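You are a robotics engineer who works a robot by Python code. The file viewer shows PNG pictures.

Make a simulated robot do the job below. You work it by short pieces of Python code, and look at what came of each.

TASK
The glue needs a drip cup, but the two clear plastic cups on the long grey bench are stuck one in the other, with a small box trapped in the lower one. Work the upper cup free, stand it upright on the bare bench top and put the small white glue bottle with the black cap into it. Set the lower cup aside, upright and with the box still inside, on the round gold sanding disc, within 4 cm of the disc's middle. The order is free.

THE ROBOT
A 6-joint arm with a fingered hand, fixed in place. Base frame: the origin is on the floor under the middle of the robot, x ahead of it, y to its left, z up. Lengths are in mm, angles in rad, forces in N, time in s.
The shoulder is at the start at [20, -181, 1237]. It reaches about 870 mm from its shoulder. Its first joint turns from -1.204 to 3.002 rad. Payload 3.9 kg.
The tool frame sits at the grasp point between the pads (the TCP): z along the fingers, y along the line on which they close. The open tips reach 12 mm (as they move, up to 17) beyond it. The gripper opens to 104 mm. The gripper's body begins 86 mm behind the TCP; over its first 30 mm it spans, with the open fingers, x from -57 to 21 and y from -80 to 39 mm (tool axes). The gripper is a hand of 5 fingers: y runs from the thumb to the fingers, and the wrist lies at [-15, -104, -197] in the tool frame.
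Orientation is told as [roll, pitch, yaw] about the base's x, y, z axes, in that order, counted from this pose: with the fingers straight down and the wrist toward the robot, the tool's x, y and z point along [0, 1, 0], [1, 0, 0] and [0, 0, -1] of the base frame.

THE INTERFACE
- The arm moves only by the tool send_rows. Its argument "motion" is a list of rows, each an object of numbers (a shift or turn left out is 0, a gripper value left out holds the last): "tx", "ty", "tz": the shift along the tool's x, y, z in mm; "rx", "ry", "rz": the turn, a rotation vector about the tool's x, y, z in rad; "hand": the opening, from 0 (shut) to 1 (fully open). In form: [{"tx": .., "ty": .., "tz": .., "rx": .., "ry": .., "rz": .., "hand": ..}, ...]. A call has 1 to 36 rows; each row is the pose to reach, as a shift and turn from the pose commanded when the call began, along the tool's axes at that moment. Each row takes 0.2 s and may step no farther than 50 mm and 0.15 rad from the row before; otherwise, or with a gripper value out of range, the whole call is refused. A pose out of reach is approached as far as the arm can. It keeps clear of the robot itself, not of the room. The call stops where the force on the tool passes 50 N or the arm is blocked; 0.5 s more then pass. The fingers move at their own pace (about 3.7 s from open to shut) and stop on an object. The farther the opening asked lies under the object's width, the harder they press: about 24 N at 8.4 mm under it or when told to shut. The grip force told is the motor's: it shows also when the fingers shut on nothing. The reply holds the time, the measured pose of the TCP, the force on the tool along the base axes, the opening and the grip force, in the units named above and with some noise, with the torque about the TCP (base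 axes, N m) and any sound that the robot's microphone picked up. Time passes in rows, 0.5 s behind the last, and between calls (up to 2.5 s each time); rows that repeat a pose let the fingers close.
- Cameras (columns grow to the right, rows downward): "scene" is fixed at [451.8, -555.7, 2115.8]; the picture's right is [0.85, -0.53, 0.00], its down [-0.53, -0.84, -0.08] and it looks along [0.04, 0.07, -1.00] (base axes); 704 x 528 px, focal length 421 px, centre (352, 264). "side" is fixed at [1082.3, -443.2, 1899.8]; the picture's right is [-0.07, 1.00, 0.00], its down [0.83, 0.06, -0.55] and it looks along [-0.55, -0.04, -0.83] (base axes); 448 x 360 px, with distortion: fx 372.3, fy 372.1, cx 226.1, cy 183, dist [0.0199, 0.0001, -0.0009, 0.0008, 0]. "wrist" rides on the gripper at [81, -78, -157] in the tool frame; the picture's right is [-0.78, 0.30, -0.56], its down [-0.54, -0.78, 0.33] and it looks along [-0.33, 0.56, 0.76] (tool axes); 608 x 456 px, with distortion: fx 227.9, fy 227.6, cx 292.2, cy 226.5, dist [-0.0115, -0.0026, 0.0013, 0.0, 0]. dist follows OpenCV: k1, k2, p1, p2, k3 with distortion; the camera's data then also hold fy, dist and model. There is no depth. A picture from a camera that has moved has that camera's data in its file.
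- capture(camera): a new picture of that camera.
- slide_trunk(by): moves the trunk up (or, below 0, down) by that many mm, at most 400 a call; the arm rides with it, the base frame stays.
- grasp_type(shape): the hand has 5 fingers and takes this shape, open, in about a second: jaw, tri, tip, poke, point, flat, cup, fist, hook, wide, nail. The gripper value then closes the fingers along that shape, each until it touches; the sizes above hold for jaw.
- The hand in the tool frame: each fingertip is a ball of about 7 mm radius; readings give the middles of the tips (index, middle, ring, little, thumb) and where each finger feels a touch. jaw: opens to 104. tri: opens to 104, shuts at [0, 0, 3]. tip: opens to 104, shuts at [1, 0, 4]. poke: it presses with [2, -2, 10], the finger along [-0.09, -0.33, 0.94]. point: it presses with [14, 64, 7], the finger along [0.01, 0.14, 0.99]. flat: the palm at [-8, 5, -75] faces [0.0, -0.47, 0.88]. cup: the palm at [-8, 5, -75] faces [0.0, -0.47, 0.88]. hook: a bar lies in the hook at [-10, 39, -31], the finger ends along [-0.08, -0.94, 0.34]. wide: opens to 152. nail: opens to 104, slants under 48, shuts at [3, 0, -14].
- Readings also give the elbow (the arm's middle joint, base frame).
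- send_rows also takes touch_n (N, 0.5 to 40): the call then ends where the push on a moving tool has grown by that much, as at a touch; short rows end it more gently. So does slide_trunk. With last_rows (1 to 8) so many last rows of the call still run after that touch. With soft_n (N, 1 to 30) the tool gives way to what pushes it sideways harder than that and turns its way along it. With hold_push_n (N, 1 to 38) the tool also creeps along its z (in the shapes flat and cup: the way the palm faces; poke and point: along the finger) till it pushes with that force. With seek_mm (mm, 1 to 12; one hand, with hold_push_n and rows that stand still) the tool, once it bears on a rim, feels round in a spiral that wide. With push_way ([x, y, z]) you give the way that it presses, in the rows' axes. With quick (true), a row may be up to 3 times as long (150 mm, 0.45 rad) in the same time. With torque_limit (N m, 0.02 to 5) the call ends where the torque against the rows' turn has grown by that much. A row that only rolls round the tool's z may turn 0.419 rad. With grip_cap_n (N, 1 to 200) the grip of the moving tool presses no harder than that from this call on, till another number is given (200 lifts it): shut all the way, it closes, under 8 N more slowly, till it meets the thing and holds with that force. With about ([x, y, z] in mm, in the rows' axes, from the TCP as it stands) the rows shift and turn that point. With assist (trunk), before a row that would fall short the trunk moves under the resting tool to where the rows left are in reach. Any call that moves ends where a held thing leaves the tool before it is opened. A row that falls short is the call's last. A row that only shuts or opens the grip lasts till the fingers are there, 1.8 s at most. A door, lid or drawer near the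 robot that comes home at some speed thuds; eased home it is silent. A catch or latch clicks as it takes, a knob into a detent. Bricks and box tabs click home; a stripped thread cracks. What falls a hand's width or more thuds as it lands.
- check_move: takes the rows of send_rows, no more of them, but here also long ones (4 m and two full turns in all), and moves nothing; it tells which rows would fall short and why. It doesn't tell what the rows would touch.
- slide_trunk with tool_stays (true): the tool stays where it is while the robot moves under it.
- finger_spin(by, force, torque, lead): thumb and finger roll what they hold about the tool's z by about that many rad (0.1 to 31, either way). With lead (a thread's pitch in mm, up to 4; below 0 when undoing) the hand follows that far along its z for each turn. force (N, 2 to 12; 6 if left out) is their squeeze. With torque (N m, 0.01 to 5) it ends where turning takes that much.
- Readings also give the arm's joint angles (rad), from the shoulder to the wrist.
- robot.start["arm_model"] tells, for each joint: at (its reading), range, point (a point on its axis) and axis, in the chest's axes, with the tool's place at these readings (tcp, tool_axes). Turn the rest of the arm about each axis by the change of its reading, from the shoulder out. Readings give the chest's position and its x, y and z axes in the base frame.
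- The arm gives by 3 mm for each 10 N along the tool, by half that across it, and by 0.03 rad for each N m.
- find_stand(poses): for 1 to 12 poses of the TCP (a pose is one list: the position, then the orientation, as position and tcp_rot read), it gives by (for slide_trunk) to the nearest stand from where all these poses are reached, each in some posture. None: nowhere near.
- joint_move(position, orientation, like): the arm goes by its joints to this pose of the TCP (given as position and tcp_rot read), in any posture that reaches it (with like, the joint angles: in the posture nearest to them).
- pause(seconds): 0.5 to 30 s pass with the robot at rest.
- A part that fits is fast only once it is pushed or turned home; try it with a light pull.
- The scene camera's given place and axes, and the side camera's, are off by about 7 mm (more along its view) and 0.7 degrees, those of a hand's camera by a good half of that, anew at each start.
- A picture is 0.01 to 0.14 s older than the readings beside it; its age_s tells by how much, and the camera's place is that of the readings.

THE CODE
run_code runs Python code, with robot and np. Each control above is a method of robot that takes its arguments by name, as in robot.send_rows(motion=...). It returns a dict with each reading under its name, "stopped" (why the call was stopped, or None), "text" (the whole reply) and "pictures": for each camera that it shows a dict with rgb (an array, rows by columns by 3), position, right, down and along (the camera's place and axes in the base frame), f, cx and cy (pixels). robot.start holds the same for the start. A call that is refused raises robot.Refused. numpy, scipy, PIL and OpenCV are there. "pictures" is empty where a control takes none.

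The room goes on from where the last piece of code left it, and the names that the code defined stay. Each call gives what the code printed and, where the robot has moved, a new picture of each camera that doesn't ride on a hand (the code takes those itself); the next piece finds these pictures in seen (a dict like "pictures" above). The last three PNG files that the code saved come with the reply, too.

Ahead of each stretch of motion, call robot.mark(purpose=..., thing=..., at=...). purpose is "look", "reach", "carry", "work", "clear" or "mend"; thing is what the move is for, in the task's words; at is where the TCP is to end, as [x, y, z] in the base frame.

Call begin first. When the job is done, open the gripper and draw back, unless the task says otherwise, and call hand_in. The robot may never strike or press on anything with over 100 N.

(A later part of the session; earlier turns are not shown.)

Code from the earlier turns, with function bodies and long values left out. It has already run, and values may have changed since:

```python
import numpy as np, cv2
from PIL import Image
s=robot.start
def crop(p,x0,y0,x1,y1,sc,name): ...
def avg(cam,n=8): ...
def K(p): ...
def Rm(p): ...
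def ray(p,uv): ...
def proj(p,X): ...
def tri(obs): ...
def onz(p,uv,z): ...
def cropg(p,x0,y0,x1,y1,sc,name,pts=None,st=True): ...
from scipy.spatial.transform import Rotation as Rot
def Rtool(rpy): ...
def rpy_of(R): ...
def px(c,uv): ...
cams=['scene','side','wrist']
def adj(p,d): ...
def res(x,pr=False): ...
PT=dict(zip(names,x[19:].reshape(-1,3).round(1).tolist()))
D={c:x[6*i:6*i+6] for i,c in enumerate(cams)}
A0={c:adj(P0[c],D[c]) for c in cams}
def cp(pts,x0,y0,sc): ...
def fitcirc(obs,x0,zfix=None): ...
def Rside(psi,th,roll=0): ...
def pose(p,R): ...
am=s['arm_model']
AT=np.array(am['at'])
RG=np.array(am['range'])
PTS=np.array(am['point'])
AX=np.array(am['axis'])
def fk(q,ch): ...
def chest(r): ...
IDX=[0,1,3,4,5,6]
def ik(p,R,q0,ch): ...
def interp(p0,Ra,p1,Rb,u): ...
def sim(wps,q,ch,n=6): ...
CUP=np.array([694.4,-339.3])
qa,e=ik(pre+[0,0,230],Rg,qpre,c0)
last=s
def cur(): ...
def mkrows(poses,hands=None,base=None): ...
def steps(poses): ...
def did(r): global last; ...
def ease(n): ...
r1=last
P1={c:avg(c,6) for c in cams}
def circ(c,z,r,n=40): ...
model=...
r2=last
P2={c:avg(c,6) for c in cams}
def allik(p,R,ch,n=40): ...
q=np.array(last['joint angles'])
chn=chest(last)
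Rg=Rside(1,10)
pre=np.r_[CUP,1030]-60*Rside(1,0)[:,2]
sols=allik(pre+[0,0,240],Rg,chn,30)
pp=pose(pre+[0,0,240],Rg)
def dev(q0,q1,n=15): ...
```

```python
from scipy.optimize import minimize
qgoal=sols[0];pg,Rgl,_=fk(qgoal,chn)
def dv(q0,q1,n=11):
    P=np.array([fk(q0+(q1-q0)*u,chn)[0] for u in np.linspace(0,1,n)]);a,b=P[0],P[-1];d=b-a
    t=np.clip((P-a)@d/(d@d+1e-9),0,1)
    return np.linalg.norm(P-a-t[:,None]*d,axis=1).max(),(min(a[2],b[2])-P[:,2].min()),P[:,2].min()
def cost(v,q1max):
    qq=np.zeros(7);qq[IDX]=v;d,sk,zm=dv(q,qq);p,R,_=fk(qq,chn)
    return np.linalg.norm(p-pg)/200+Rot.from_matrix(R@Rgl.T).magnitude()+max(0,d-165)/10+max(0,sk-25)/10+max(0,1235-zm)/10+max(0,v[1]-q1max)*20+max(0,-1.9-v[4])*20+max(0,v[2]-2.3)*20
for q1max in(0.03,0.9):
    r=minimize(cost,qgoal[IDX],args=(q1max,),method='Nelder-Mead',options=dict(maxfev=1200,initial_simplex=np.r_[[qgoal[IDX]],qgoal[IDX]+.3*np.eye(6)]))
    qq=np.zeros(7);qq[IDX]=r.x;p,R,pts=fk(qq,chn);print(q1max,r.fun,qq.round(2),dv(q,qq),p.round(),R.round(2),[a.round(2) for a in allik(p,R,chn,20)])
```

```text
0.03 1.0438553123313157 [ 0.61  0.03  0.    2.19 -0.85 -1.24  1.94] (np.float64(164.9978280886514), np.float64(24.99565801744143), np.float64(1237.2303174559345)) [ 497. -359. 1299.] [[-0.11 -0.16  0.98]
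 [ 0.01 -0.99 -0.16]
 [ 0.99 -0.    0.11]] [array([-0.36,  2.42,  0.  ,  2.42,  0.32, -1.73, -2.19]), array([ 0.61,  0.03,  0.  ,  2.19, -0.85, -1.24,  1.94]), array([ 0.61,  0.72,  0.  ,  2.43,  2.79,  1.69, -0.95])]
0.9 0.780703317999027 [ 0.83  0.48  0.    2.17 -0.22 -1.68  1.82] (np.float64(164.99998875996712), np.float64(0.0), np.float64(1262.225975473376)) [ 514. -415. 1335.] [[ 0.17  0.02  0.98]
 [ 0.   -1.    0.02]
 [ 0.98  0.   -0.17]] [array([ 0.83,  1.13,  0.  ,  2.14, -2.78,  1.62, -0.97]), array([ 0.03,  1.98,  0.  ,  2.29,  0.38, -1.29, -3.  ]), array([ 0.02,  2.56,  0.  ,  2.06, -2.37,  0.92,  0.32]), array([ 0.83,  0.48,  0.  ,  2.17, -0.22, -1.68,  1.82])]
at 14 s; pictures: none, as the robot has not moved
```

```python
seeds=[np.array(a) for a in ([.83,.48,0,2.17,-.22,-1.68,1.82],[.03,1.98,0,2.29,.38,-1.29,-3],[.1,1.9,0,2.29,.38,-1.29,3],[.02,2.56,0,2.06,-2.37,.92,.32],[.83,1.13,0,2.14,-2.78,1.62,-.97],[.7,.9,0,2.3,2.8,1.62,-.97])]
for p in([514,-420,1335],[514,-430,1335],[514,-430,1310],[520,-440,1310],[514,-440,1290]):
  for psi in(-3,1):
    o=[ik(np.array(p,float),Rside(psi,10),sd,chn) for sd in seeds]
    print(p,psi,o[0][0].round(2),[round(e,1) for _,e in o],np.round(dv(q,o[0][0])))
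```

```text
[514, -420, 1335] -3 [ 0.86  0.41  0.    2.13 -0.34 -1.67  1.78] [np.float64(0.0), np.float64(0.0), np.float64(26.5), np.float64(6.6), np.float64(2.7), np.float64(43.5)] [ 168.    0. 1262.]
[514, -420, 1335] 1 [ 0.83  0.51  0.    2.16 -0.19 -1.67  1.84] [np.float64(0.0), np.float64(2.0), np.float64(16.7), np.float64(0.0), np.float64(0.0), np.float64(55.9)] [ 161.    0. 1262.]
[514, -430, 1335] -3 [ 0.84  0.47  0.    2.13 -0.29 -1.67  1.82] [np.float64(0.0), np.float64(0.0), np.float64(22.4), np.float64(0.7), np.float64(0.0), np.float64(47.3)] [ 160.    0. 1262.]
[514, -430, 1335] 1 [ 0.81  0.57  0.    2.16 -0.14 -1.66  1.88] [np.float64(0.0), np.float64(6.2), np.float64(12.6), np.float64(0.0), np.float64(0.0), np.float64(59.6)] [ 151.    0. 1262.]
[514, -430, 1310] -3 [ 0.75  0.5   0.    2.15 -0.28 -1.63  1.88] [np.float64(0.0), np.float64(0.0), np.float64(21.2), np.float64(0.0), np.float64(0.0), np.float64(47.9)] [ 148.    0. 1262.]
[514, -430, 1310] 1 [ 0.7   0.61  0.    2.19 -0.14 -1.61  1.96] [np.float64(0.0), np.float64(5.6), np.float64(11.3), np.float64(0.0), np.float64(0.0), np.float64(60.1)] [ 138.    0. 1262.]
[520, -440, 1310] -3 [ 0.74  0.54  0.    2.13 -0.25 -1.6   1.92] [np.float64(0.0), np.float64(0.0), np.float64(20.5), np.float64(0.0), np.float64(0.0), np.float64(50.0)] [ 145.    0. 1262.]
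[520, -440, 1310] 1 [ 0.69  0.65  0.    2.16 -0.11 -1.57  1.99] [np.float64(0.0), np.float64(6.5), np.float64(10.7), np.float64(0.0), np.float64(0.0), np.float64(62.2)] [ 134.    0. 1262.]
[514, -440, 1290] -3 [ 0.65  0.58  0.    2.17 -0.24 -1.58  1.99] [np.float64(0.0), np.float64(0.0), np.float64(16.7), np.float64(0.0), np.float64(0.0), np.float64(51.3)] [ 130.    7. 1255.]
[514, -440, 1290] 1 [ 0.59  0.71  0.    2.2  -0.1  -1.54  2.09] [np.float64(0.0), np.float64(8.7), np.float64(6.8), np.float64(0.0), np.float64(0.0), np.float64(63.3)] [ 118.    9. 1253.]
at 14 s; pictures: none, as the robot has not moved
```

```python
AXn=AX/np.maximum(np.linalg.norm(AX,axis=1,keepdims=True),1e-9)
KS=[np.array([[0,-a[2],a[1]],[a[2],0,-a[0]],[-a[1],a[0],0]]) for a in AXn]
TA=Rot.from_matrix(np.array(am['tool_axes']).T).as_matrix()
def fkb(Q,ch,jac=False):
    n=len(Q);R=np.tile(np.eye(3),(n,1,1));t=np.zeros((n,3));ps=[];axs=[]
    for i in IDX:
        ps.append(R@PTS[i]+t);axs.append(R@AXn[i]);a=(Q[:,i]-AT[i])[:,None,None]
        Ri=np.eye(3)+np.sin(a)*KS[i]+(1-np.cos(a))*(KS[i]@KS[i])
        t=t+np.einsum('nij,nj->ni',R,PTS[i]-Ri@PTS[i]);R=R@Ri
    p=R@np.array(am['tcp'])+t
    out=(p@ch[1].T+ch[0],ch[1]@R@TA)
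    if jac:
        J=np.stack([np.c_[np.cross(a,p-b)@ch[1].T,200*a@ch[1].T] for a,b in zip(axs,ps)],2);return out+(J,)
    return out
def ikb(P,Rs,Q,ch,it=40):
    Q=Q.copy()
    for k in range(it):
        p,R,J=fkb(Q,ch,True);e=np.c_[P-p,200*Rot.from_matrix(Rs@R.transpose(0,2,1)).as_rotvec()]
        dq=np.linalg.solve(J.transpose(0,2,1)@J+60*np.eye(6),np.einsum('nji,nj->ni',J,e)[...,None])[...,0]
        dq*=np.minimum(1,.4/np.abs(dq).max(1,keepdims=True).clip(1e-9));Q[:,IDX]+=dq
    Q=(Q+np.pi)%(2*np.pi)-np.pi
    return Q,np.linalg.norm(e,axis=1)
rng=np.random.default_rng(1);N=150000
Q=rng.uniform([.5,-.1,0,1.4,-1.3,-1.9,.6],[1.6,1.0,0,2.4,.6,-.8,2.6],(N,7))
P=np.stack([fkb(q+(Q-q)*u,chn)[0] for u in np.linspace(0,1,11)],1);a=P[:,:1];d=P[:,-1:]-a
t=np.clip(((P-a)*d).sum(2)/(d*d).sum(2),0,1);dev_=np.linalg.norm(P-a-t[...,None]*d,axis=2).max(1);sk=np.minimum(P[:,0,2],P[:,-1,2])-P[...,2].min(1)
pe,Re=fkb(Q,chn);c=np.linalg.norm(pe-pg,axis=1)/200+Rot.from_matrix(Re@Rgl.T).magnitude()
ok=np.where((dev_<170)&(sk<25)&(P[...,2].min(1)>1235))[0];ok=ok[np.argsort(c[ok])][:700]
M=24;S=rng.uniform(RG[:,0],RG[:,1],(len(ok),M,7));S[:,:5]=np.array(seeds[1:]);S[:,5]=q
Qs,e=ikb(np.repeat(pe[ok],M,0),np.repeat(Re[ok],M,0),S.reshape(-1,7),chn)
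viol=np.maximum(RG[:,0]-Qs,Qs-RG[:,1]).max(1).reshape(-1,M);other=(np.abs(Qs.reshape(-1,M,7)-Q[ok][:,None]).max(2)>.1)&(e.reshape(-1,M)<3)
mv=np.where(other,viol,9).min(1)
cand=[i for i in range(len(ok)) if mv[i]>.09][:12]
for i in cand: j=ok[i];print(j,Q[j].round(2),pe[j].round(),Re[j][:,2].round(2),Re[j][:,0].round(2),'c %.2f dev %.0f sink %.0f margin %.2f'%(c[j],dev_[j],sk[j],mv[i]))
```

```text
32643 [ 0.51  0.44  0.    2.29 -0.35 -1.25  1.63] [ 512. -367. 1291.] [ 0.99  0.07 -0.15] [0.11 0.42 0.9 ] c 1.07 dev 142 sink 25 margin 0.13
59107 [ 0.53  0.64  0.    2.03 -0.21 -0.99  1.64] [ 571. -418. 1290.] [ 0.97  0.08 -0.21] [0.13 0.55 0.82] c 1.10 dev 141 sink 11 margin 0.09
36742 [ 0.56  0.44  0.    2.02 -0.53 -1.15  1.49] [ 555. -426. 1264.] [ 0.94 -0.18 -0.29] [0.34 0.53 0.77] c 1.21 dev 149 sink 24 margin 0.12
at 14 s; pictures: none, as the robot has not moved
```

```python
j=32643;pp=pose(pe[j],Re[j])
robot.mark(purpose='mend',thing='arm posture for the lower cup',at=pp[:3])
try:
    did(robot.joint_move(position=pp[:3],orientation=pp[3:],like=[float(v) for v in Q[j]]))
except robot.Refused as e: print('refused',e)
```

```text
refused it found no way there; nothing moved
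at 14 s; pictures: scene, side
```

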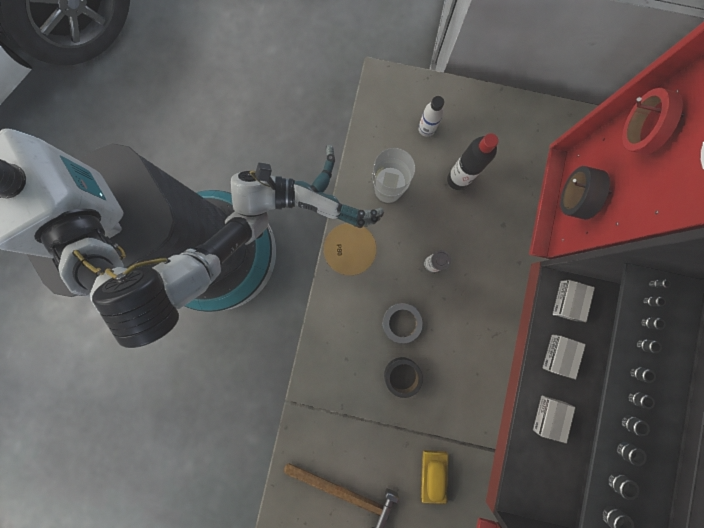

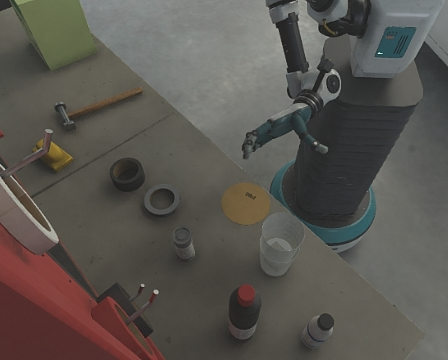

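```python
def search(lo,hi,devmax,N=150000,nk=1200,seed=2,mg=.08):
    rng=np.random.default_rng(seed)
    Q=rng.uniform(lo,hi,(N,7));us=np.linspace(0,1,11)
    P=np.stack([fkb(q+(Q-q)*u,chn)[0] for u in us],1);a=P[:,:1];d=P[:,-1:]-a
    dev_=np.linalg.norm(P-a-us[None,:,None]*d,axis=2).max(1);sk=np.minimum(P[:,0,2],P[:,-1,2])-P[...,2].min(1)
    pe,Re=fkb(Q,chn);c=np.linalg.norm(pe-pg,axis=1)/200+Rot.from_matrix(Re@Rgl.T).magnitude()
    ok=np.where((dev_<devmax)&(sk<10)&(P[...,2].min(1)>1245))[0];print(len(ok));ok=ok[np.argsort(c[ok])][:nk]
    M=20;S=rng.uniform(RG[:,0],RG[:,1],(len(ok),M,7));S[:,:5]=np.array(seeds[1:]);S[:,5]=q
    Qs,e=ikb(np.repeat(pe[ok],M,0),np.repeat(Re[ok],M,0),S.reshape(-1,7),chn)
    viol=np.maximum(RG[:,0]-Qs,Qs-RG[:,1]).max(1).reshape(-1,M);other=(np.abs(Qs.reshape(-1,M,7)-Q[ok][:,None]).max(2)>.1)&(e.reshape(-1,M)<3)
    mv=np.where(other,viol,9).min(1);out=[]
    for i in [i for i in range(len(ok)) if mv[i]>mg][:10]:
        j=ok[i];out.append(Q[j]);print(len(out)-1,Q[j].round(2),pe[j].round(),Re[j][:,2].round(2),Re[j][:,0].round(2),'c %.2f dev %.0f sink %.0f margin %.2f'%(c[j],dev_[j],sk[j],mv[i]),fk(Q[j],chn)[2][3].round())
    return out
C1=search([.9,.2,0,1.4,-1.3,-1.9,.3],[1.6,1.2,0,2.4,.8,-.6,2.6],165)
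```

```text
39351
0 [ 0.97  0.46  0.    2.3  -0.39 -1.37  1.7 ] [ 431. -387. 1487.] [ 0.96 -0.01  0.27] [-0.25  0.32  0.91] c 2.06 dev 159 sink 0 margin 0.10 [ 277. -328. 1082.]
1 [ 1.03  0.22  0.    2.38 -0.79 -1.57  1.33] [ 372. -398. 1444.] [ 0.94 -0.32  0.12] [-0.02  0.29  0.96] c 2.12 dev 161 sink 0 margin 0.14 [ 309. -251. 1085.]
2 [ 0.92  0.44  0.    2.33 -0.2  -1.16  1.54] [ 448. -328. 1496.] [0.94 0.23 0.26] [-0.34  0.48  0.8 ] c 2.22 dev 162 sink 0 margin 0.10 [ 271. -322. 1069.]
3 [ 0.94  0.49  0.    2.12 -0.42 -1.01  1.56] [ 472. -390. 1511.] [ 0.96 -0.01  0.27] [-0.21  0.61  0.77] c 2.26 dev 163 sink 0 margin 0.11 [ 269. -337. 1079.]
4 [ 1.06  0.34  0.    2.35 -0.36 -1.35  1.57] [ 412. -351. 1517.] [0.94 0.09 0.34] [-0.35  0.35  0.87] c 2.31 dev 164 sink 0 margin 0.08 [ 303. -290. 1098.]
5 [ 1.02  0.24  0.    2.36 -0.96 -1.62  1.63] [ 339. -420. 1437.] [ 0.86 -0.46  0.24] [-0.21  0.1   0.97] c 2.40 dev 159 sink 0 margin 0.11 [ 306. -258. 1083.]
6 [ 0.95  0.22  0.    2.29 -1.09 -1.48  1.47] [ 349. -423. 1429.] [ 0.81 -0.57  0.14] [0.02 0.26 0.97] c 2.41 dev 155 sink 0 margin 0.09 [ 295. -254. 1063.]
7 [ 1.06  0.34  0.    2.3  -0.58 -1.35  1.53] [ 390. -387. 1516.] [ 0.93 -0.14  0.34] [-0.26  0.4   0.88] c 2.42 dev 152 sink 0 margin 0.14 [ 304. -291. 1100.]
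8 [ 0.9   0.5   0.    2.03 -0.48 -0.75  1.48] [ 491. -376. 1515.] [0.96 0.01 0.3 ] [-0.19  0.77  0.61] c 2.42 dev 161 sink 0 margin 0.09 [ 262. -339. 1070.]
9 [ 0.99  0.76  0.    1.97 -0.22 -0.94  1.83] [ 476. -452. 1547.] [0.95 0.06 0.32] [-0.3   0.51  0.81] c 2.43 dev 159 sink 0 margin 0.09 [ 235. -407. 1121.]
at 14 s; pictures: none, as the robot has not moved
```

```python
def tryq(qq):
    p,R=fkb(qq[None],chn);pp=pose(p[0],R[0])
    robot.mark(purpose='mend',thing='arm posture for the lower cup',at=pp[:3])
    try:
        did(robot.joint_move(position=pp[:3],orientation=pp[3:],like=[float(v) for v in qq]));return True
    except robot.Refused as e: print('refused',e);return False
for i in(0,9):
    if tryq(C1[i]): break
```

```text
refused it found no way there; nothing moved
refused it found no way there; nothing moved
at 14 s; pictures: scene, side
```

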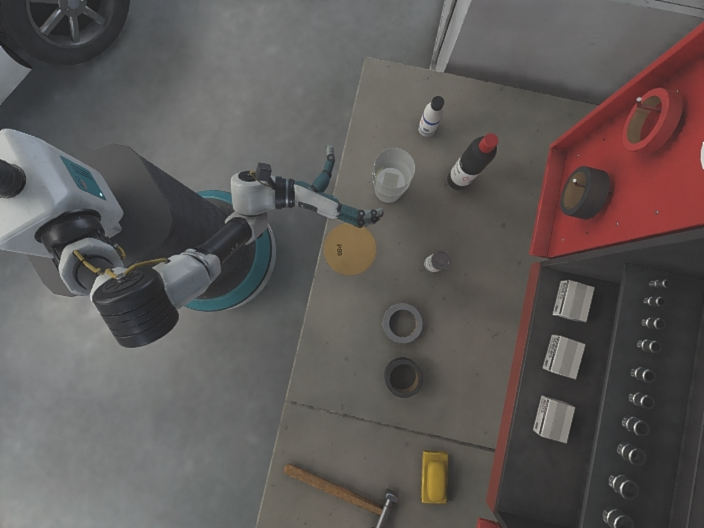

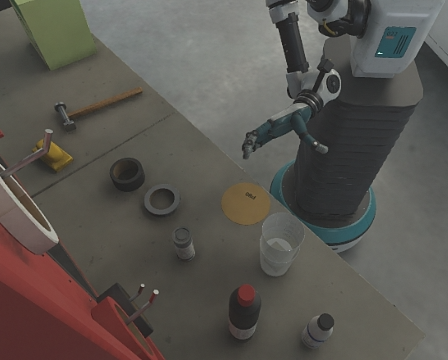

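```python
def tryq(qq,like=True):
    p,R=fkb(qq[None],chn);pp=pose(p[0],R[0])
    print(robot.check_move(motion=mkrows([(p[0],R[0])]))['text'].split('\n')[0])
    robot.mark(purpose='mend',thing='arm posture for the lower cup',at=pp[:3])
    try:
        kw=dict(like=[float(v) for v in qq]) if like else {}
        did(robot.joint_move(position=pp[:3],orientation=pp[3:],**kw));return True
    except robot.Refused as e: print('refused',e);return False
for qq in(qgoal,Q[32643],C1[0]):
    if tryq(qq,False): break
```

```text
would fall short: row 1 (row 1: joint 2 at its end (1 is at the shoulder); short by 31.0 mm and 0.052 rad; another posture of the arm reaches the last pose; with assist the robot looks for a place from which the rows are in reach)
refused it found no way there; nothing moved
would fall short: row 1 (row 1: joint 6 at its end (1 is at the shoulder); short by 8.0 mm and 0.035 rad; another posture of the arm reaches the last pose; with assist the robot looks for a place from which the rows are in reach)
refused it found no way there; nothing moved
would fall short: row 1 (row 1: joint 6 at its end (1 is at the shoulder); short by 24.0 mm and 0.052 rad; another posture of the arm reaches the last pose; with assist the robot looks for a place from which the rows are in reach)
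refused it found no way there; nothing moved
at 14 s; pictures: scene, side
```

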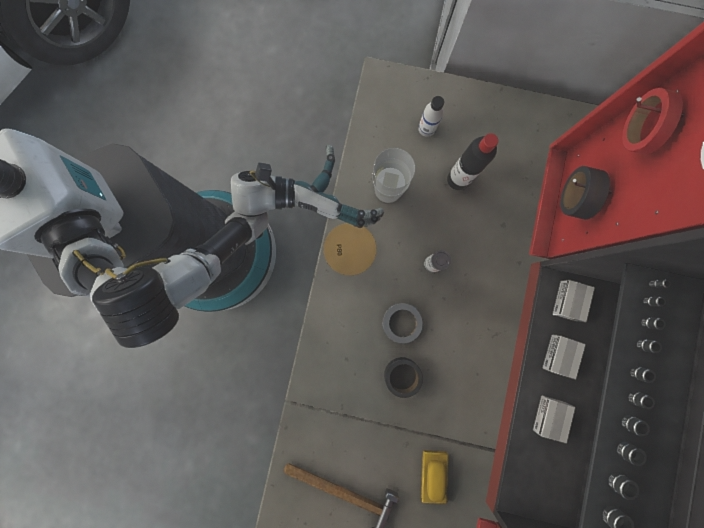

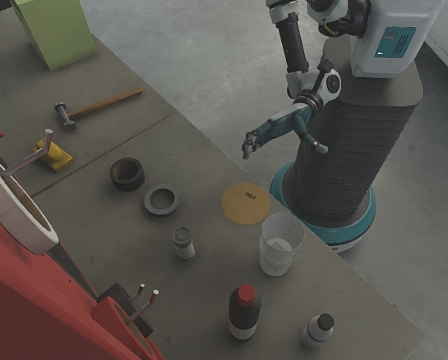

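```python
for r_ in(s,r1,r2):
    p,R=fkb(np.array([r_['joint angles']]),chest(r_));print(np.array(r_['position'])-p[0],Rot.from_matrix(Rtool(r_['tcp_rot'])@R[0].T).as_rotvec())
us=np.linspace(0,1,401);QQ=q+(qgoal-q)*us[:,None];Pp,Rr,J=fkb(QQ,chn,True);Rr=Rot.from_matrix(Rr).as_matrix();det=np.linalg.det(J)
kx=np.where(np.diff(np.sign(det)))[0];print(us[kx],QQ[kx]);U,S_,V=np.linalg.svd(J[kx[0]]);print(S_,U[:,-1],V[-1],V[-1]@(qgoal-q)[IDX])
off=cur()[0]-Pp[0];dR=cur()[1]@Rr[0].T
ang=np.r_[0,np.cumsum([Rot.from_matrix(a.T@b).magnitude() for a,b in zip(Rr,Rr[1:])])];print(ang[-1],ang[kx])
def mkpath(bump,ks): return [(Pp[k]+off+np.array([0,-bump,0])*np.exp(-((us[k]-us[kx[0]])/.15)**2),dR@Rr[k]) for k in ks]
ks=np.searchsorted(ang,np.r_[.05,.15+.13*np.arange(34)]);print(us[ks[-1]],steps(mkpath(2,ks)))
for bump in(-4,-2,0,1,2,3,4,6):
    pth=mkpath(bump,list(ks)+[400])
    print(bump,robot.check_move(motion=mkrows(pth))['text'].split('\n')[0])
```

```text
[-1.43824652 -5.60006171 -2.30469203] [ 0.00083956 -0.00126912 -0.00048027]
[-1.58434    -4.56855959 -2.278907  ] [2.86635142e-03 4.49718742e-05 1.20737331e-03]
[ 0.2560649  -5.44339125 -1.32597547] [ 3.60397225e-03 -1.37828882e-05  1.24772179e-03]
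[0.48] [[ 0.19554046  1.31231315  0.          1.97360284 -0.13960819 -1.20954031
  -0.36567599]]
[7.18406779e+02 5.05487360e+02 2.88399090e+02 1.76674538e+02
 9.71475535e+01 2.51777703e-01] [-0.6303578  -0.22882865 -0.093063   -0.07901731 -0.04590011  0.73025696] [ 0.44263562 -0.58052991 -0.02713927 -0.12905808  0.00230988 -0.67056758] -0.6968122770472188
6.304000832505229 [3.14692973]
0.6875 (np.float64(19.4), 0.143)
-4 would fall short: row 26 (row 26: the arm can't take that pose from this posture; short by 10.0 mm and 6.021 rad; another posture of the arm reaches the last pose; with assist the robot looks for a place from which the rows are in reach)
-2 would fall short: row 26 (row 26: the arm can't take that pose from this posture; short by 10.0 mm and 6.109 rad; another posture of the arm reaches the last pose; with assist the robot looks for a place from which the rows are in reach)
0 would fall short: row 26 (row 26: the arm can't take that pose from this posture; short by 10.0 mm and 6.109 rad; another posture of the arm reaches the last pose; with assist the robot looks for a place from which the rows are in reach)
1 would fall short: row 26 (row 26: the arm can't take that pose from this posture; short by 10.0 mm and 6.144 rad; another posture of the arm reaches the last pose; with assist the robot looks for a place from which the rows are in reach)
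2 would fall short: row 26 (row 26: the arm can't take that pose from this posture; short by 10.0 mm and 6.144 rad; another posture of the arm reaches the last pose; with assist the robot looks for a place from which the rows are in reach)
3 would fall short: row 25, 26 (row 25: the arm can't take that pose from this posture; short by 5.0 mm and 0.07 rad; another posture of the arm reaches the last pose; with assist the robot looks for a place from which the rows are in reach)
4 would fall short: row 25, 26 (row 25: the arm can't take that pose from this posture; short by 9.0 mm and 0.105 rad; another posture of the arm reaches the last pose; with assist the robot looks for a place from which the rows are in reach)
6 would fall short: row 23, 25, 26, 27 (row 23: the arm can't take that pose from this posture; short by 6.0 mm and 0.07 rad; another posture of the arm reaches the last pose; with assist the robot looks for a place from which the rows are in reach)
at 14 s; pictures: scene, side
```

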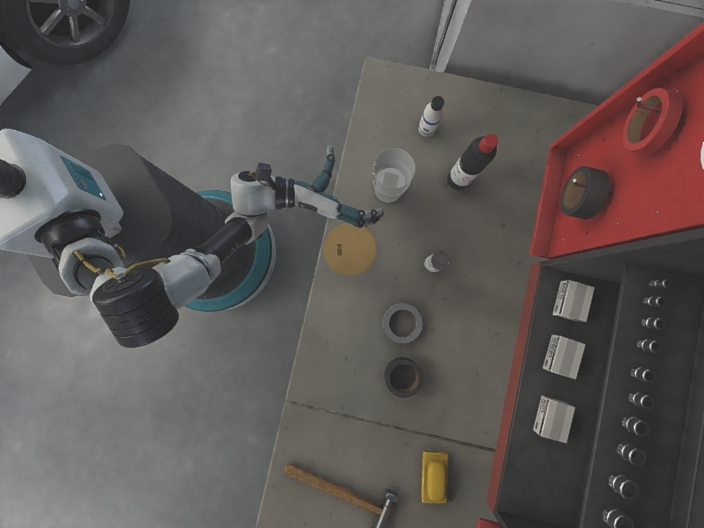

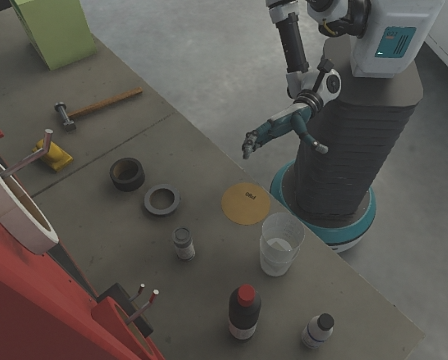

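```python
def mkrows(poses,hands=None,base=None):
    p0,Rc=base or cur();rows=[];wp=np.zeros(3)
    for i,(p,R) in enumerate(poses):
        d=Rc.T@(np.array(p)-p0);w=Rot.from_matrix(Rc.T@R).as_rotvec();n=np.linalg.norm(w)
        if n>1e-6:
            w2=w*(1-2*np.pi/n)
            if np.linalg.norm(w2-wp)<np.linalg.norm(w-wp): w=w2
        wp=w
        r=dict(zip(('tx','ty','tz','rx','ry','rz'),map(float,np.r_[d,w])))
        if hands is not None:
            h=hands[i] if hasattr(hands,'__len__') else hands
            if h is not None: r['hand']=float(h)
        rows.append(r)
    return rows
Un=U[:,-1]
def mkpath(bump,ks):
    out=[]
    for k in ks:
        b=bump*np.exp(-((us[k]-us[kx[0]])/.15)**2)*Un
        out.append((Pp[k]+off+b[:3],Rot.from_rotvec(b[3:]/200).as_matrix()@dR@Rr[k]))
    return out
ks2=list(ks[:30])+list(np.searchsorted(ang,[4.2,4.6,5.0,5.4,5.8,6.1]))
for bump in(-8,-6,-4,-3,-2,-1,0,1,2):
    t=robot.check_move(motion=mkrows(mkpath(bump,ks2)))['text'].split('\n')[0]
    print(bump,t[:150])
# what the elbow-up branch would do at the last test pose
print(ik(*mkpath(0,ks2)[-1],np.array([-.4,2.5,0,2,.3,-1,3]),chn))
```

```text
-8 would fall short: row 35, 36 (row 35: joint 6 at its end (1 is at the shoulder); short by 48.0 mm and 0.401 rad; another posture of the arm reaches th
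-6 would fall short: row 35, 36 (row 35: joint 6 at its end (1 is at the shoulder); short by 48.0 mm and 0.401 rad; another posture of the arm reaches th
-4 would fall short: row 35, 36 (row 35: joint 6 at its end (1 is at the shoulder); short by 48.0 mm and 0.401 rad; another posture of the arm reaches th
-3 would fall short: row 35, 36 (row 35: joint 6 at its end (1 is at the shoulder); short by 48.0 mm and 0.401 rad; another posture of the arm reaches th
-2 would fall short: row 35, 36 (row 35: joint 6 at its end (1 is at the shoulder); short by 48.0 mm and 0.401 rad; another posture of the arm reaches th
-1 every row is in reach
0 every row is in reach
1 would fall short: row 24, 25 (row 24: the arm can't take that pose from this posture; short by 10.0 mm and 0.122 rad; another posture of the arm reach
2 would fall short: row 23, 24, 25, 26 (row 23: the arm can't take that pose from this posture; short by 6.0 mm and 0.07 rad; another posture of the arm
(array([-0.18141437,  2.12152005,  0.        ,  2.0630765 ,  0.41983183,
       -0.8583503 ,  3.00197   ]), np.float64(92.40782386580342))
at 14 s; pictures: scene, side
```

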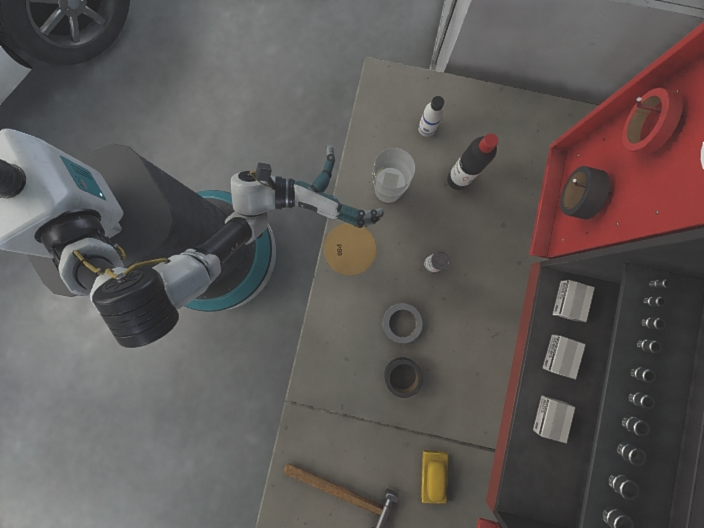

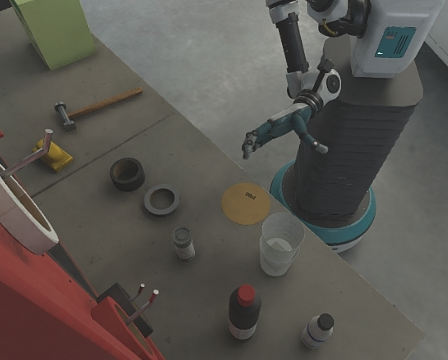

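```python
robot.mark(purpose='mend',thing='arm posture for the lower cup',at=[float(v) for v in pre+[0,0,240]])
k1=list(ks[:29])
pth=mkpath(-0.2,k1);print(steps(pth),QQ[k1[-1]].round(2))
did(robot.send_rows(motion=mkrows(pth)))
qn=np.array(last['joint angles']);print(np.linalg.det(fkb(qn[None],chn,True)[2][0]),det[0],det[-1])
```

```text
(np.float64(19.4), 0.143) [ 0.3   1.11  0.    1.94 -0.22 -1.22 -0.02]
clock: 19.2
position: [458.6, -607.6, 1288.2]
tcp_rot: [-1.722, 0.114, 0.109]
wrist_force: [0.7, 0.5, -0.1]
ft_torque: [0.03, -0.01, -0.02]
grip_width: 152.2
grip_force: 0.0
shape: wide
fingertips: [[5.5, 81.3, -14.5], [-11.3, 83.3, -13.3], [-27.8, 83.4, -17.6], [-46.1, 78.0, -38.1], [0.4, -84.1, -14.8]]
joint angles: [0.169, 1.349, 0.0, 1.984, -0.131, -1.213, -0.389]
elbow: [55.1, -504.1, 1169.2]
out of reach, approached as far as the arm can: row 25 (row 25: the arm can't take that pose from this posture; short by 6.0 mm and 0.07 rad)
joints allow a turn about the tool's z of: [0.0, -1.745]
trunk travel left (down, up): [-341.0, 116.0]
chest position: [-20.1, -5.2, 1237.6]
chest axes: [[0.9993, 0.0002, -0.0369], [0.0, 1.0, 0.0041], [0.0369, -0.0041, 0.9993]]
--
7475751532044.853 134708225101880.39 -217679669381390.06
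at 19 s; pictures: scene, side
```

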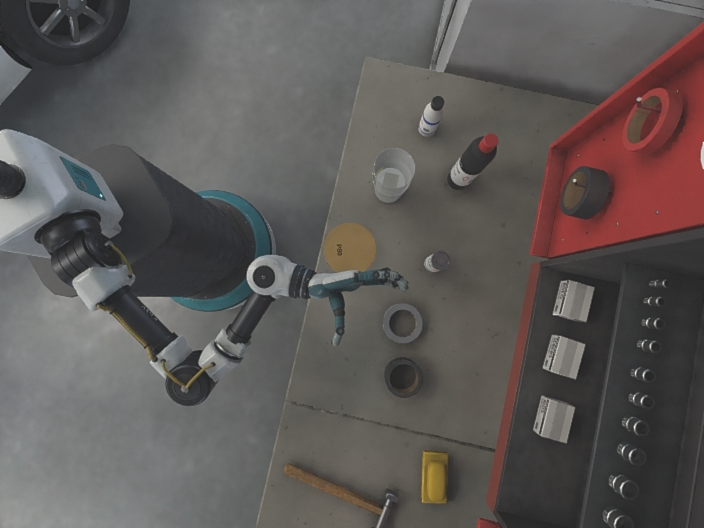

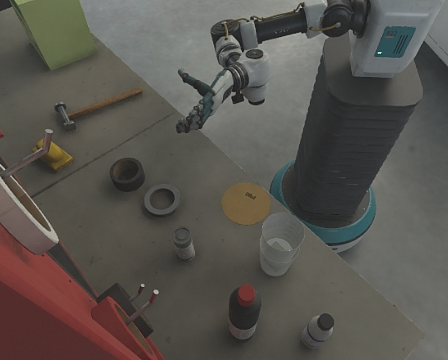

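```python
q=np.array(last['joint angles']);chn=chest(last);r3=last
G=[]
for z in(1220,1240,1270,1300,1330,1360):
    qq,e=ik(np.r_[pre[:2],z],Rg,qgoal,chn);G.append(qq);print(z,qq.round(2),np.round(dv(q,qq)),dev(q,qq),len(allik(np.r_[pre[:2],z],Rg,chn,20)))
```

```text
1220 [ 0.72  0.03  0.    1.78 -0.66 -1.17  1.89] [  92.   48. 1172.] (np.float64(92.0), np.float64(99.0), np.float64(48.0)) 2
1240 [ 0.77  0.03  0.    1.78 -0.65 -1.21  1.86] [  91.   57. 1183.] (np.float64(91.0), np.float64(102.0), np.float64(57.0)) 1
1270 [ 0.84  0.03  0.    1.77 -0.64 -1.26  1.81] [  89.   72. 1198.] (np.float64(89.0), np.float64(106.0), np.float64(73.0)) 1
1300 [ 0.92  0.03  0.    1.75 -0.63 -1.31  1.77] [  87.   81. 1211.] (np.float64(87.0), np.float64(111.0), np.float64(81.0)) 1
1330 [ 1.    0.03  0.    1.72 -0.62 -1.35  1.74] [  84.   69. 1223.] (np.float64(85.0), np.float64(116.0), np.float64(69.0)) 1
1360 [ 1.09  0.02  0.    1.69 -0.62 -1.38  1.71] [  82.   57. 1234.] (np.float64(82.0), np.float64(123.0), np.float64(58.0)) 1
at 19 s; pictures: none, as the robot has not moved
```

```python
def cmdpose():
    ck=robot.check_move(motion=[{'tx':0.0}]);W=np.array(ck['fingertips at the last pose, as now bent (base frame)']);T=np.array(last['fingertips'])
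    R=Rot.align_vectors(W-W.mean(0),T-T.mean(0))[0].as_matrix();return W.mean(0)-R@T.mean(0),R
pc,Rc=cmdpose();print(pc,cur()[0],Rot.from_matrix(Rc@cur()[1].T).as_rotvec(),pth[24][0])
def search(lo,hi,devmax,skmax,zmin,N=120000,nk=1000,seed=2,mg=.08):
    rng=np.random.default_rng(seed)
    Q=rng.uniform(lo,hi,(N,7));us=np.linspace(0,1,11)
    P=np.stack([fkb(q+(Q-q)*u,chn)[0] for u in us],1);a=P[:,:1];d=P[:,-1:]-a
    dev_=np.linalg.norm(P-a-us[None,:,None]*d,axis=2).max(1);sk=np.minimum(P[:,0,2],P[:,-1,2])-P[...,2].min(1)
    pe,Re=fkb(Q,chn);c=np.linalg.norm(pe-pg,axis=1)/200+Rot.from_matrix(Re@Rgl.T).magnitude()
    ok=np.where((dev_<devmax)&(sk<skmax)&(P[...,2].min(1)>zmin))[0];print(len(ok));ok=ok[np.argsort(c[ok])][:nk]
    M=20;S=rng.uniform(RG[:,0],RG[:,1],(len(ok),M,7));S[:,:5]=np.array(seeds[1:]);S[:,5]=r2['joint angles']
    Qs,e=ikb(np.repeat(pe[ok],M,0),np.repeat(Re[ok],M,0),S.reshape(-1,7),chn)
    viol=np.maximum(RG[:,0]-Qs,Qs-RG[:,1]).max(1).reshape(-1,M);other=(np.abs(Qs.reshape(-1,M,7)-Q[ok][:,None]).max(2)>.1)&(e.reshape(-1,M)<3)
    mv=np.where(other,viol,9).min(1);out=[]
    for i in [i for i in range(len(ok)) if mv[i]>mg][:8]:
        j=ok[i];out.append(Q[j]);print(len(out)-1,Q[j].round(2),pe[j].round(),Re[j][:,2].round(2),Re[j][:,0].round(2),'c %.2f dev %.0f sink %.0f margin %.2f'%(c[j],dev_[j],sk[j],mv[i]),fk(Q[j],chn)[2][3].round())
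    return out
C2=search([.6,-.1,0,1.6,-1.1,-1.7,1.3],[1.1,.3,0,2.2,-.2,-.9,2.3],150,36,1225)
```

```text
[ 461.48279864 -606.58914825 1288.99702257] [ 458.6 -607.6 1288.2] [-0.00458769  0.00010146 -0.00265787] [ 460.52919007 -610.51006854 1285.33814287]
35628
0 [ 1.06 -0.04  0.    2.08 -0.75 -1.68  1.51] [ 510. -338. 1371.] [ 0.98 -0.06 -0.17] [ 0.17 -0.04  0.99] c 0.89 dev 84 sink 35 margin 0.08 [ 319. -170. 1091.]
1 [ 1.04  0.3   0.    1.98 -0.31 -1.61  1.36] [ 555. -392. 1370.] [ 0.94  0.04 -0.33] [0.31 0.26 0.91] c 0.99 dev 83 sink 29 margin 0.08 [ 304. -279. 1093.]
2 [ 1.09  0.11  0.    1.66 -0.56 -1.1   1.64] [ 643. -356. 1412.] [ 1.    0.05 -0.02] [0.01 0.23 0.97] c 1.00 dev 117 sink 35 margin 0.09 [ 321. -218. 1099.]
3 [ 1.1   0.13  0.    1.66 -0.55 -1.17  1.94] [ 637. -370. 1415.] [0.99 0.04 0.11] [-0.11 -0.04  0.99] c 1.03 dev 115 sink 36 margin 0.08 [ 322. -224. 1103.]
4 [ 1.1   0.1   0.    1.71 -0.51 -1.17  1.51] [ 635. -344. 1414.] [ 0.99  0.07 -0.09] [0.06 0.29 0.96] c 1.03 dev 118 sink 36 margin 0.09 [ 323. -214. 1102.]
5 [ 1.06  0.25  0.    1.81 -0.52 -1.58  1.32] [ 572. -423. 1340.] [ 0.88 -0.14 -0.45] [0.48 0.23 0.85] c 1.05 dev 89 sink 35 margin 0.11 [ 309. -264. 1094.]
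at 19 s; pictures: scene, side
```

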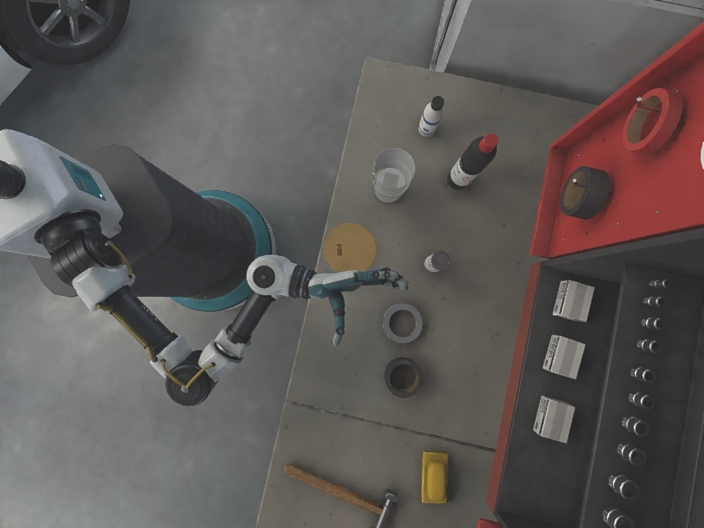

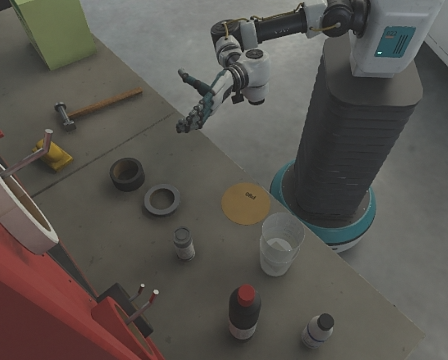

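```python
for qq in(G[2],C2[0],C2[2]):
    if tryq(qq): break
```

```text
would fall short: row 1 (row 1: joint 2 at its end (1 is at the shoulder); short by 34.0 mm and 0.314 rad; another posture of the arm reaches the last pose; with assist the robot looks for a place from which the rows are in reach)
refused it found no way there; nothing moved
would fall short: row 1 (row 1: joint 2 at its end (1 is at the shoulder); short by 13.0 mm and 0.122 rad; another posture of the arm reaches the last pose; with assist the robot looks for a place from which the rows are in reach)
refused it found no way there; nothing moved
every row is in reach
refused it found no way there; nothing moved
at 19 s; pictures: scene, side
```

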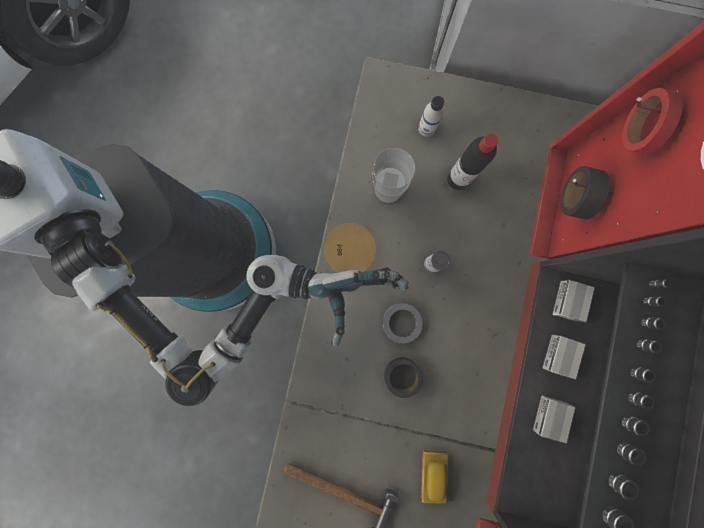

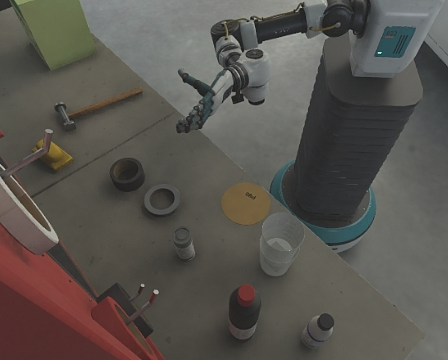

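```python
def detq(qq): return np.linalg.det(fkb(np.atleast_2d(qq),chn,True)[2])/1e14
def gn(qq):
    E=np.eye(7)[IDX]*1e-4;g=(detq(qq+E)-detq(qq-E))/2e-4
    n=np.linalg.svd(fkb(qq[None],chn,True)[2][0])[2][-1];n*=-np.sign(g@n);return g,n
g,n=gn(q);print(detq(q),g.round(2),n.round(2),g@n,(g-(g@n)*n).round(2))
qgoal=G[2];d=(qgoal-q)[IDX];dp=d-(d@n)*n;print(d.round(2),dp.round(2),g@dp/np.linalg.norm(dp),g@d/np.linalg.norm(d))
def bez(d0,L,lift=0.0):
    c1=q.copy();c1[IDX]+=d0/np.linalg.norm(d0)*L;c2=qgoal+(q-qgoal)*.33;c2[0]+=lift
    u=np.linspace(0,1,401)[:,None];return (1-u)**3*q+3*(1-u)**2*u*c1+3*(1-u)*u**2*c2+u**3*qgoal
def rowsq(QQ,step=.135,pert=None):
    P,R=fkb(QQ,chn);R=Rot.from_matrix(R);ang=np.r_[0,np.cumsum((R[:-1].inv()*R[1:]).magnitude())];R=R.as_matrix()
    nn=int(np.ceil((ang[-1]-.1)/step));kk=list(np.searchsorted(ang,np.linspace(0,ang[-1]-.1,nn+1)[1:]))+[np.searchsorted(ang,ang[-1]-.03),400]
    e=np.zeros(3) if pert is None else pert
    return mkrows([(P[k]+e,R[k]) for k in kk],base=(P[0],R[0])),P
Un=np.linalg.svd(fkb(q[None],chn,True)[2][0])[0][:,-1];Un*=-np.sign(Un[0])
for beta in(0,.3,.6,1.0):
    d0=dp/np.linalg.norm(dp)-beta*(g-(g@n)*n)/np.linalg.norm(g-(g@n)*n)
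    QQ=bez(d0,.9,.2);o=[]
    for b in(-4,-2,-1,-.5,0,.5,1,2):
        rows,P=rowsq(QQ,pert=b*Un[:3]/np.linalg.norm(Un[:3]));t=robot.check_move(motion=rows)['text'].split('\n')[0]
        o.append('ok' if t.startswith('every') else t[18:26])
    print(beta,len(rows),P[:,2].min().round(),o)
```

```text
[0.07474854] [ 0.    1.77  0.43 -0.01 -0.06  0.  ] [ 0.44 -0.58 -0.02 -0.12  0.02 -0.67] -1.0353056302295869 [ 0.45  1.16  0.41 -0.14 -0.05 -0.7 ]
[ 0.67 -1.32 -0.21 -0.51 -0.04  2.2 ] [ 0.83 -1.53 -0.22 -0.55 -0.04  1.96] -1.0350586029529967 -0.89100901004467
0 26 1236.0 ['ok', 'ok', 'ok', 'ok', 'ok', 'ok', 'ok', 'ok']
0.3 26 1190.0 ['ok', 'ok', 'ok', 'ok', 'ok', 'ok', 'ok', 'ok']
0.6 26 1159.0 ['ok', 'ok', 'ok', 'ok', 'ok', 'ok', 'ok', 'ok']
1.0 26 1132.0 ['ok', 'ok', 'ok', 'ok', 'ok', 'ok', 'ok', 'ok']
at 19 s; pictures: scene, side
```

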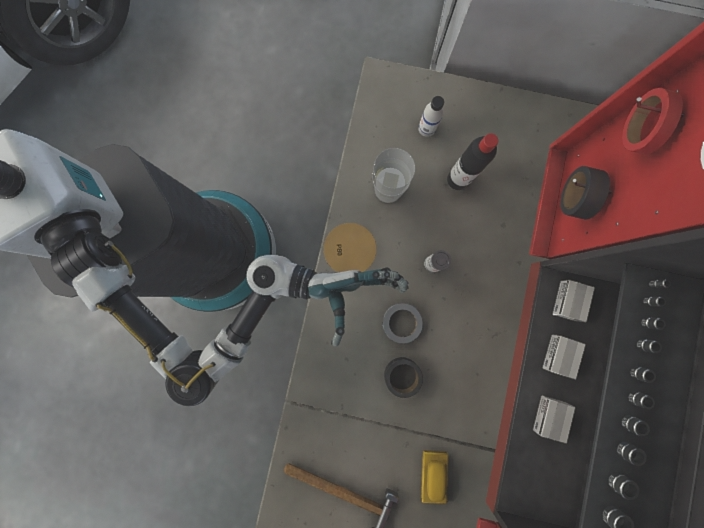

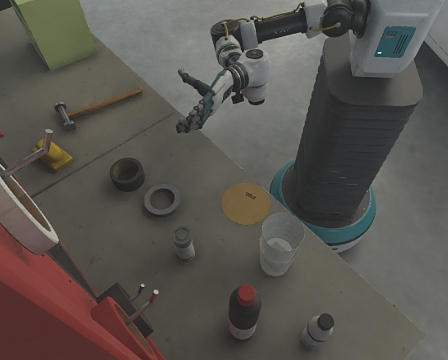

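```python
robot.mark(purpose='mend',thing='arm posture for the lower cup',at=[float(v) for v in np.r_[pre[:2],1270]])
QQ=bez(dp,.9,.2);Pq,Rq=fkb(QQ,chn);Rq=Rot.from_matrix(Rq);ang=np.r_[0,np.cumsum((Rq[:-1].inv()*Rq[1:]).magnitude())];Rq=Rq.as_matrix()
nn=int(np.ceil((ang[-1]-.1)/.135));kk=list(np.searchsorted(ang,np.linspace(0,ang[-1]-.1,nn+1)[1:]))+[np.searchsorted(ang,ang[-1]-.03),400]
e=-.5*Un[:3]/np.linalg.norm(Un[:3])
did(robot.send_rows(motion=mkrows([(Pq[k]+e,Rq[k]) for k in kk[:5]],base=(Pq[0],Rq[0]))))
print(detq(np.array(last['joint angles'])),QQ[kk[4]].round(2))
if detq(np.array(last['joint angles']))[0]<-0.2:
    did(robot.send_rows(motion=mkrows([(Pq[k]+np.array([1,5,2])*(k-kk[4])/(400-kk[4]),Rq[k]) for k in kk[5:]],base=(Pq[kk[4]],Rq[kk[4]]))))
```

```text
clock: 20.6
position: [474.6, -600.3, 1249.9]
tcp_rot: [-1.3, -0.4, 0.045]
wrist_force: [1.1, -0.4, -0.1]
ft_torque: [0.06, -0.01, -0.06]
grip_width: 152.2
grip_force: 0.0
shape: wide
fingertips: [[5.5, 81.3, -14.5], [-11.3, 83.3, -13.3], [-27.8, 83.4, -17.6], [-46.1, 78.0, -38.1], [0.4, -84.1, -14.8]]
joint angles: [0.367, 1.038, 0.0, 1.939, -0.239, -1.222, -0.038]
elbow: [99.5, -468.9, 1088.9]
joints allow a turn about the tool's z of: [3.142, -1.571]
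trunk travel left (down, up): [-341.0, 116.0]
chest position: [-19.0, -5.3, 1236.2]
chest axes: [[0.9993, 0.0001, -0.0382], [0.0, 1.0, 0.0038], [0.0382, -0.0038, 0.9993]]
--
[-0.51682415] [ 0.33  1.07  0.    1.94 -0.23 -1.22  0.  ]
clock: 25.0
position: [638.2, -336.6, 1271.4]
tcp_rot: [1.4, 0.002, -1.556]
wrist_force: [0.6, -0.1, 0.9]
ft_torque: [-0.01, 0.01, -0.01]
grip_width: 152.2
grip_force: 0.0
shape: wide
fingertips: [[5.5, 81.3, -14.5], [-11.3, 83.3, -13.3], [-27.8, 83.4, -17.6], [-46.1, 78.0, -38.1], [0.4, -84.1, -14.8]]
joint angles: [0.857, 0.01, 0.0, 1.759, -0.661, -1.257, 1.813]
elbow: [280.3, -185.3, 1030.1]
joints allow a turn about the tool's z of: [1.396, -4.363]
trunk travel left (down, up): [-341.0, 116.0]
chest position: [-17.9, -3.5, 1236.3]
chest axes: [[0.9992, 0.0001, -0.0391], [0.0, 1.0, 0.0021], [0.0391, -0.0021, 0.9992]]
--
at 25 s; pictures: scene, side
```

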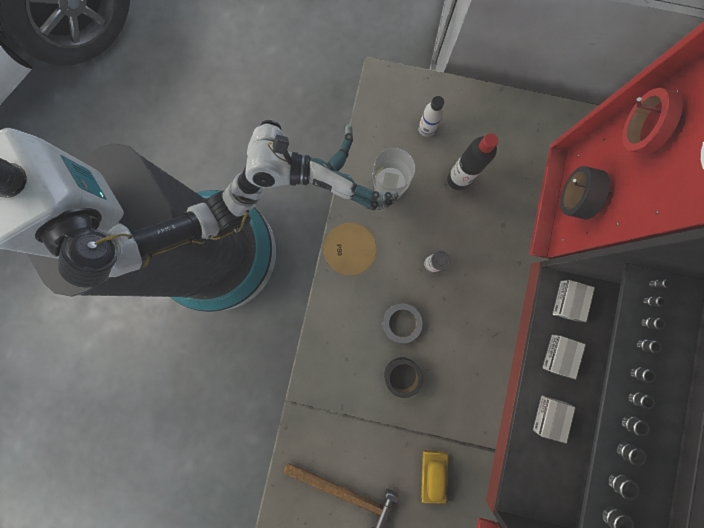

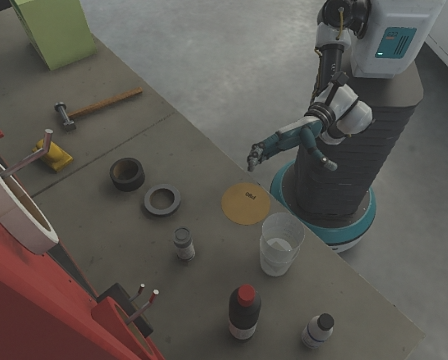

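```python
r4=last;P3={c:avg(c,6) for c in cams}
allp=np.array(list(PT.values()))
def tipsw(r): return np.array(r['position'])+np.array(r['fingertips'])@Rtool(r['tcp_rot']).T
ims=[]
for Pn,r_ in((P1,r1),(P2,r2),(P3,r4)):
    row=[]
    for c in('scene','side'):
        a=adj(Pn[c],D[c]);u,v=proj(a,r_['position'])[0].astype(int);print(c,u-50,v-50)
        row.append(cropg(a,u-50,v-50,u+50,v+50,5,None,tipsw(r_)))
    ims.append(np.vstack(row))
Image.fromarray(np.hstack(ims)).save('b.png')
cropg(adj(P3['wrist'],D['wrist']),0,0,608,456,2,'a.png',np.r_[model,allp])
Image.fromarray(np.hstack([cropg(adj(Pn['wrist'],D['wrist']),180,236,400,456,4,None,np.r_[model,allp]) for Pn in(P1,P2)])).save('c.png')
```

```text
scene 312 138
side 221 81
scene 310 126
side 235 107
scene 326 107
side 242 123
at 25 s; pictures: b.png, a.png, c.png
```

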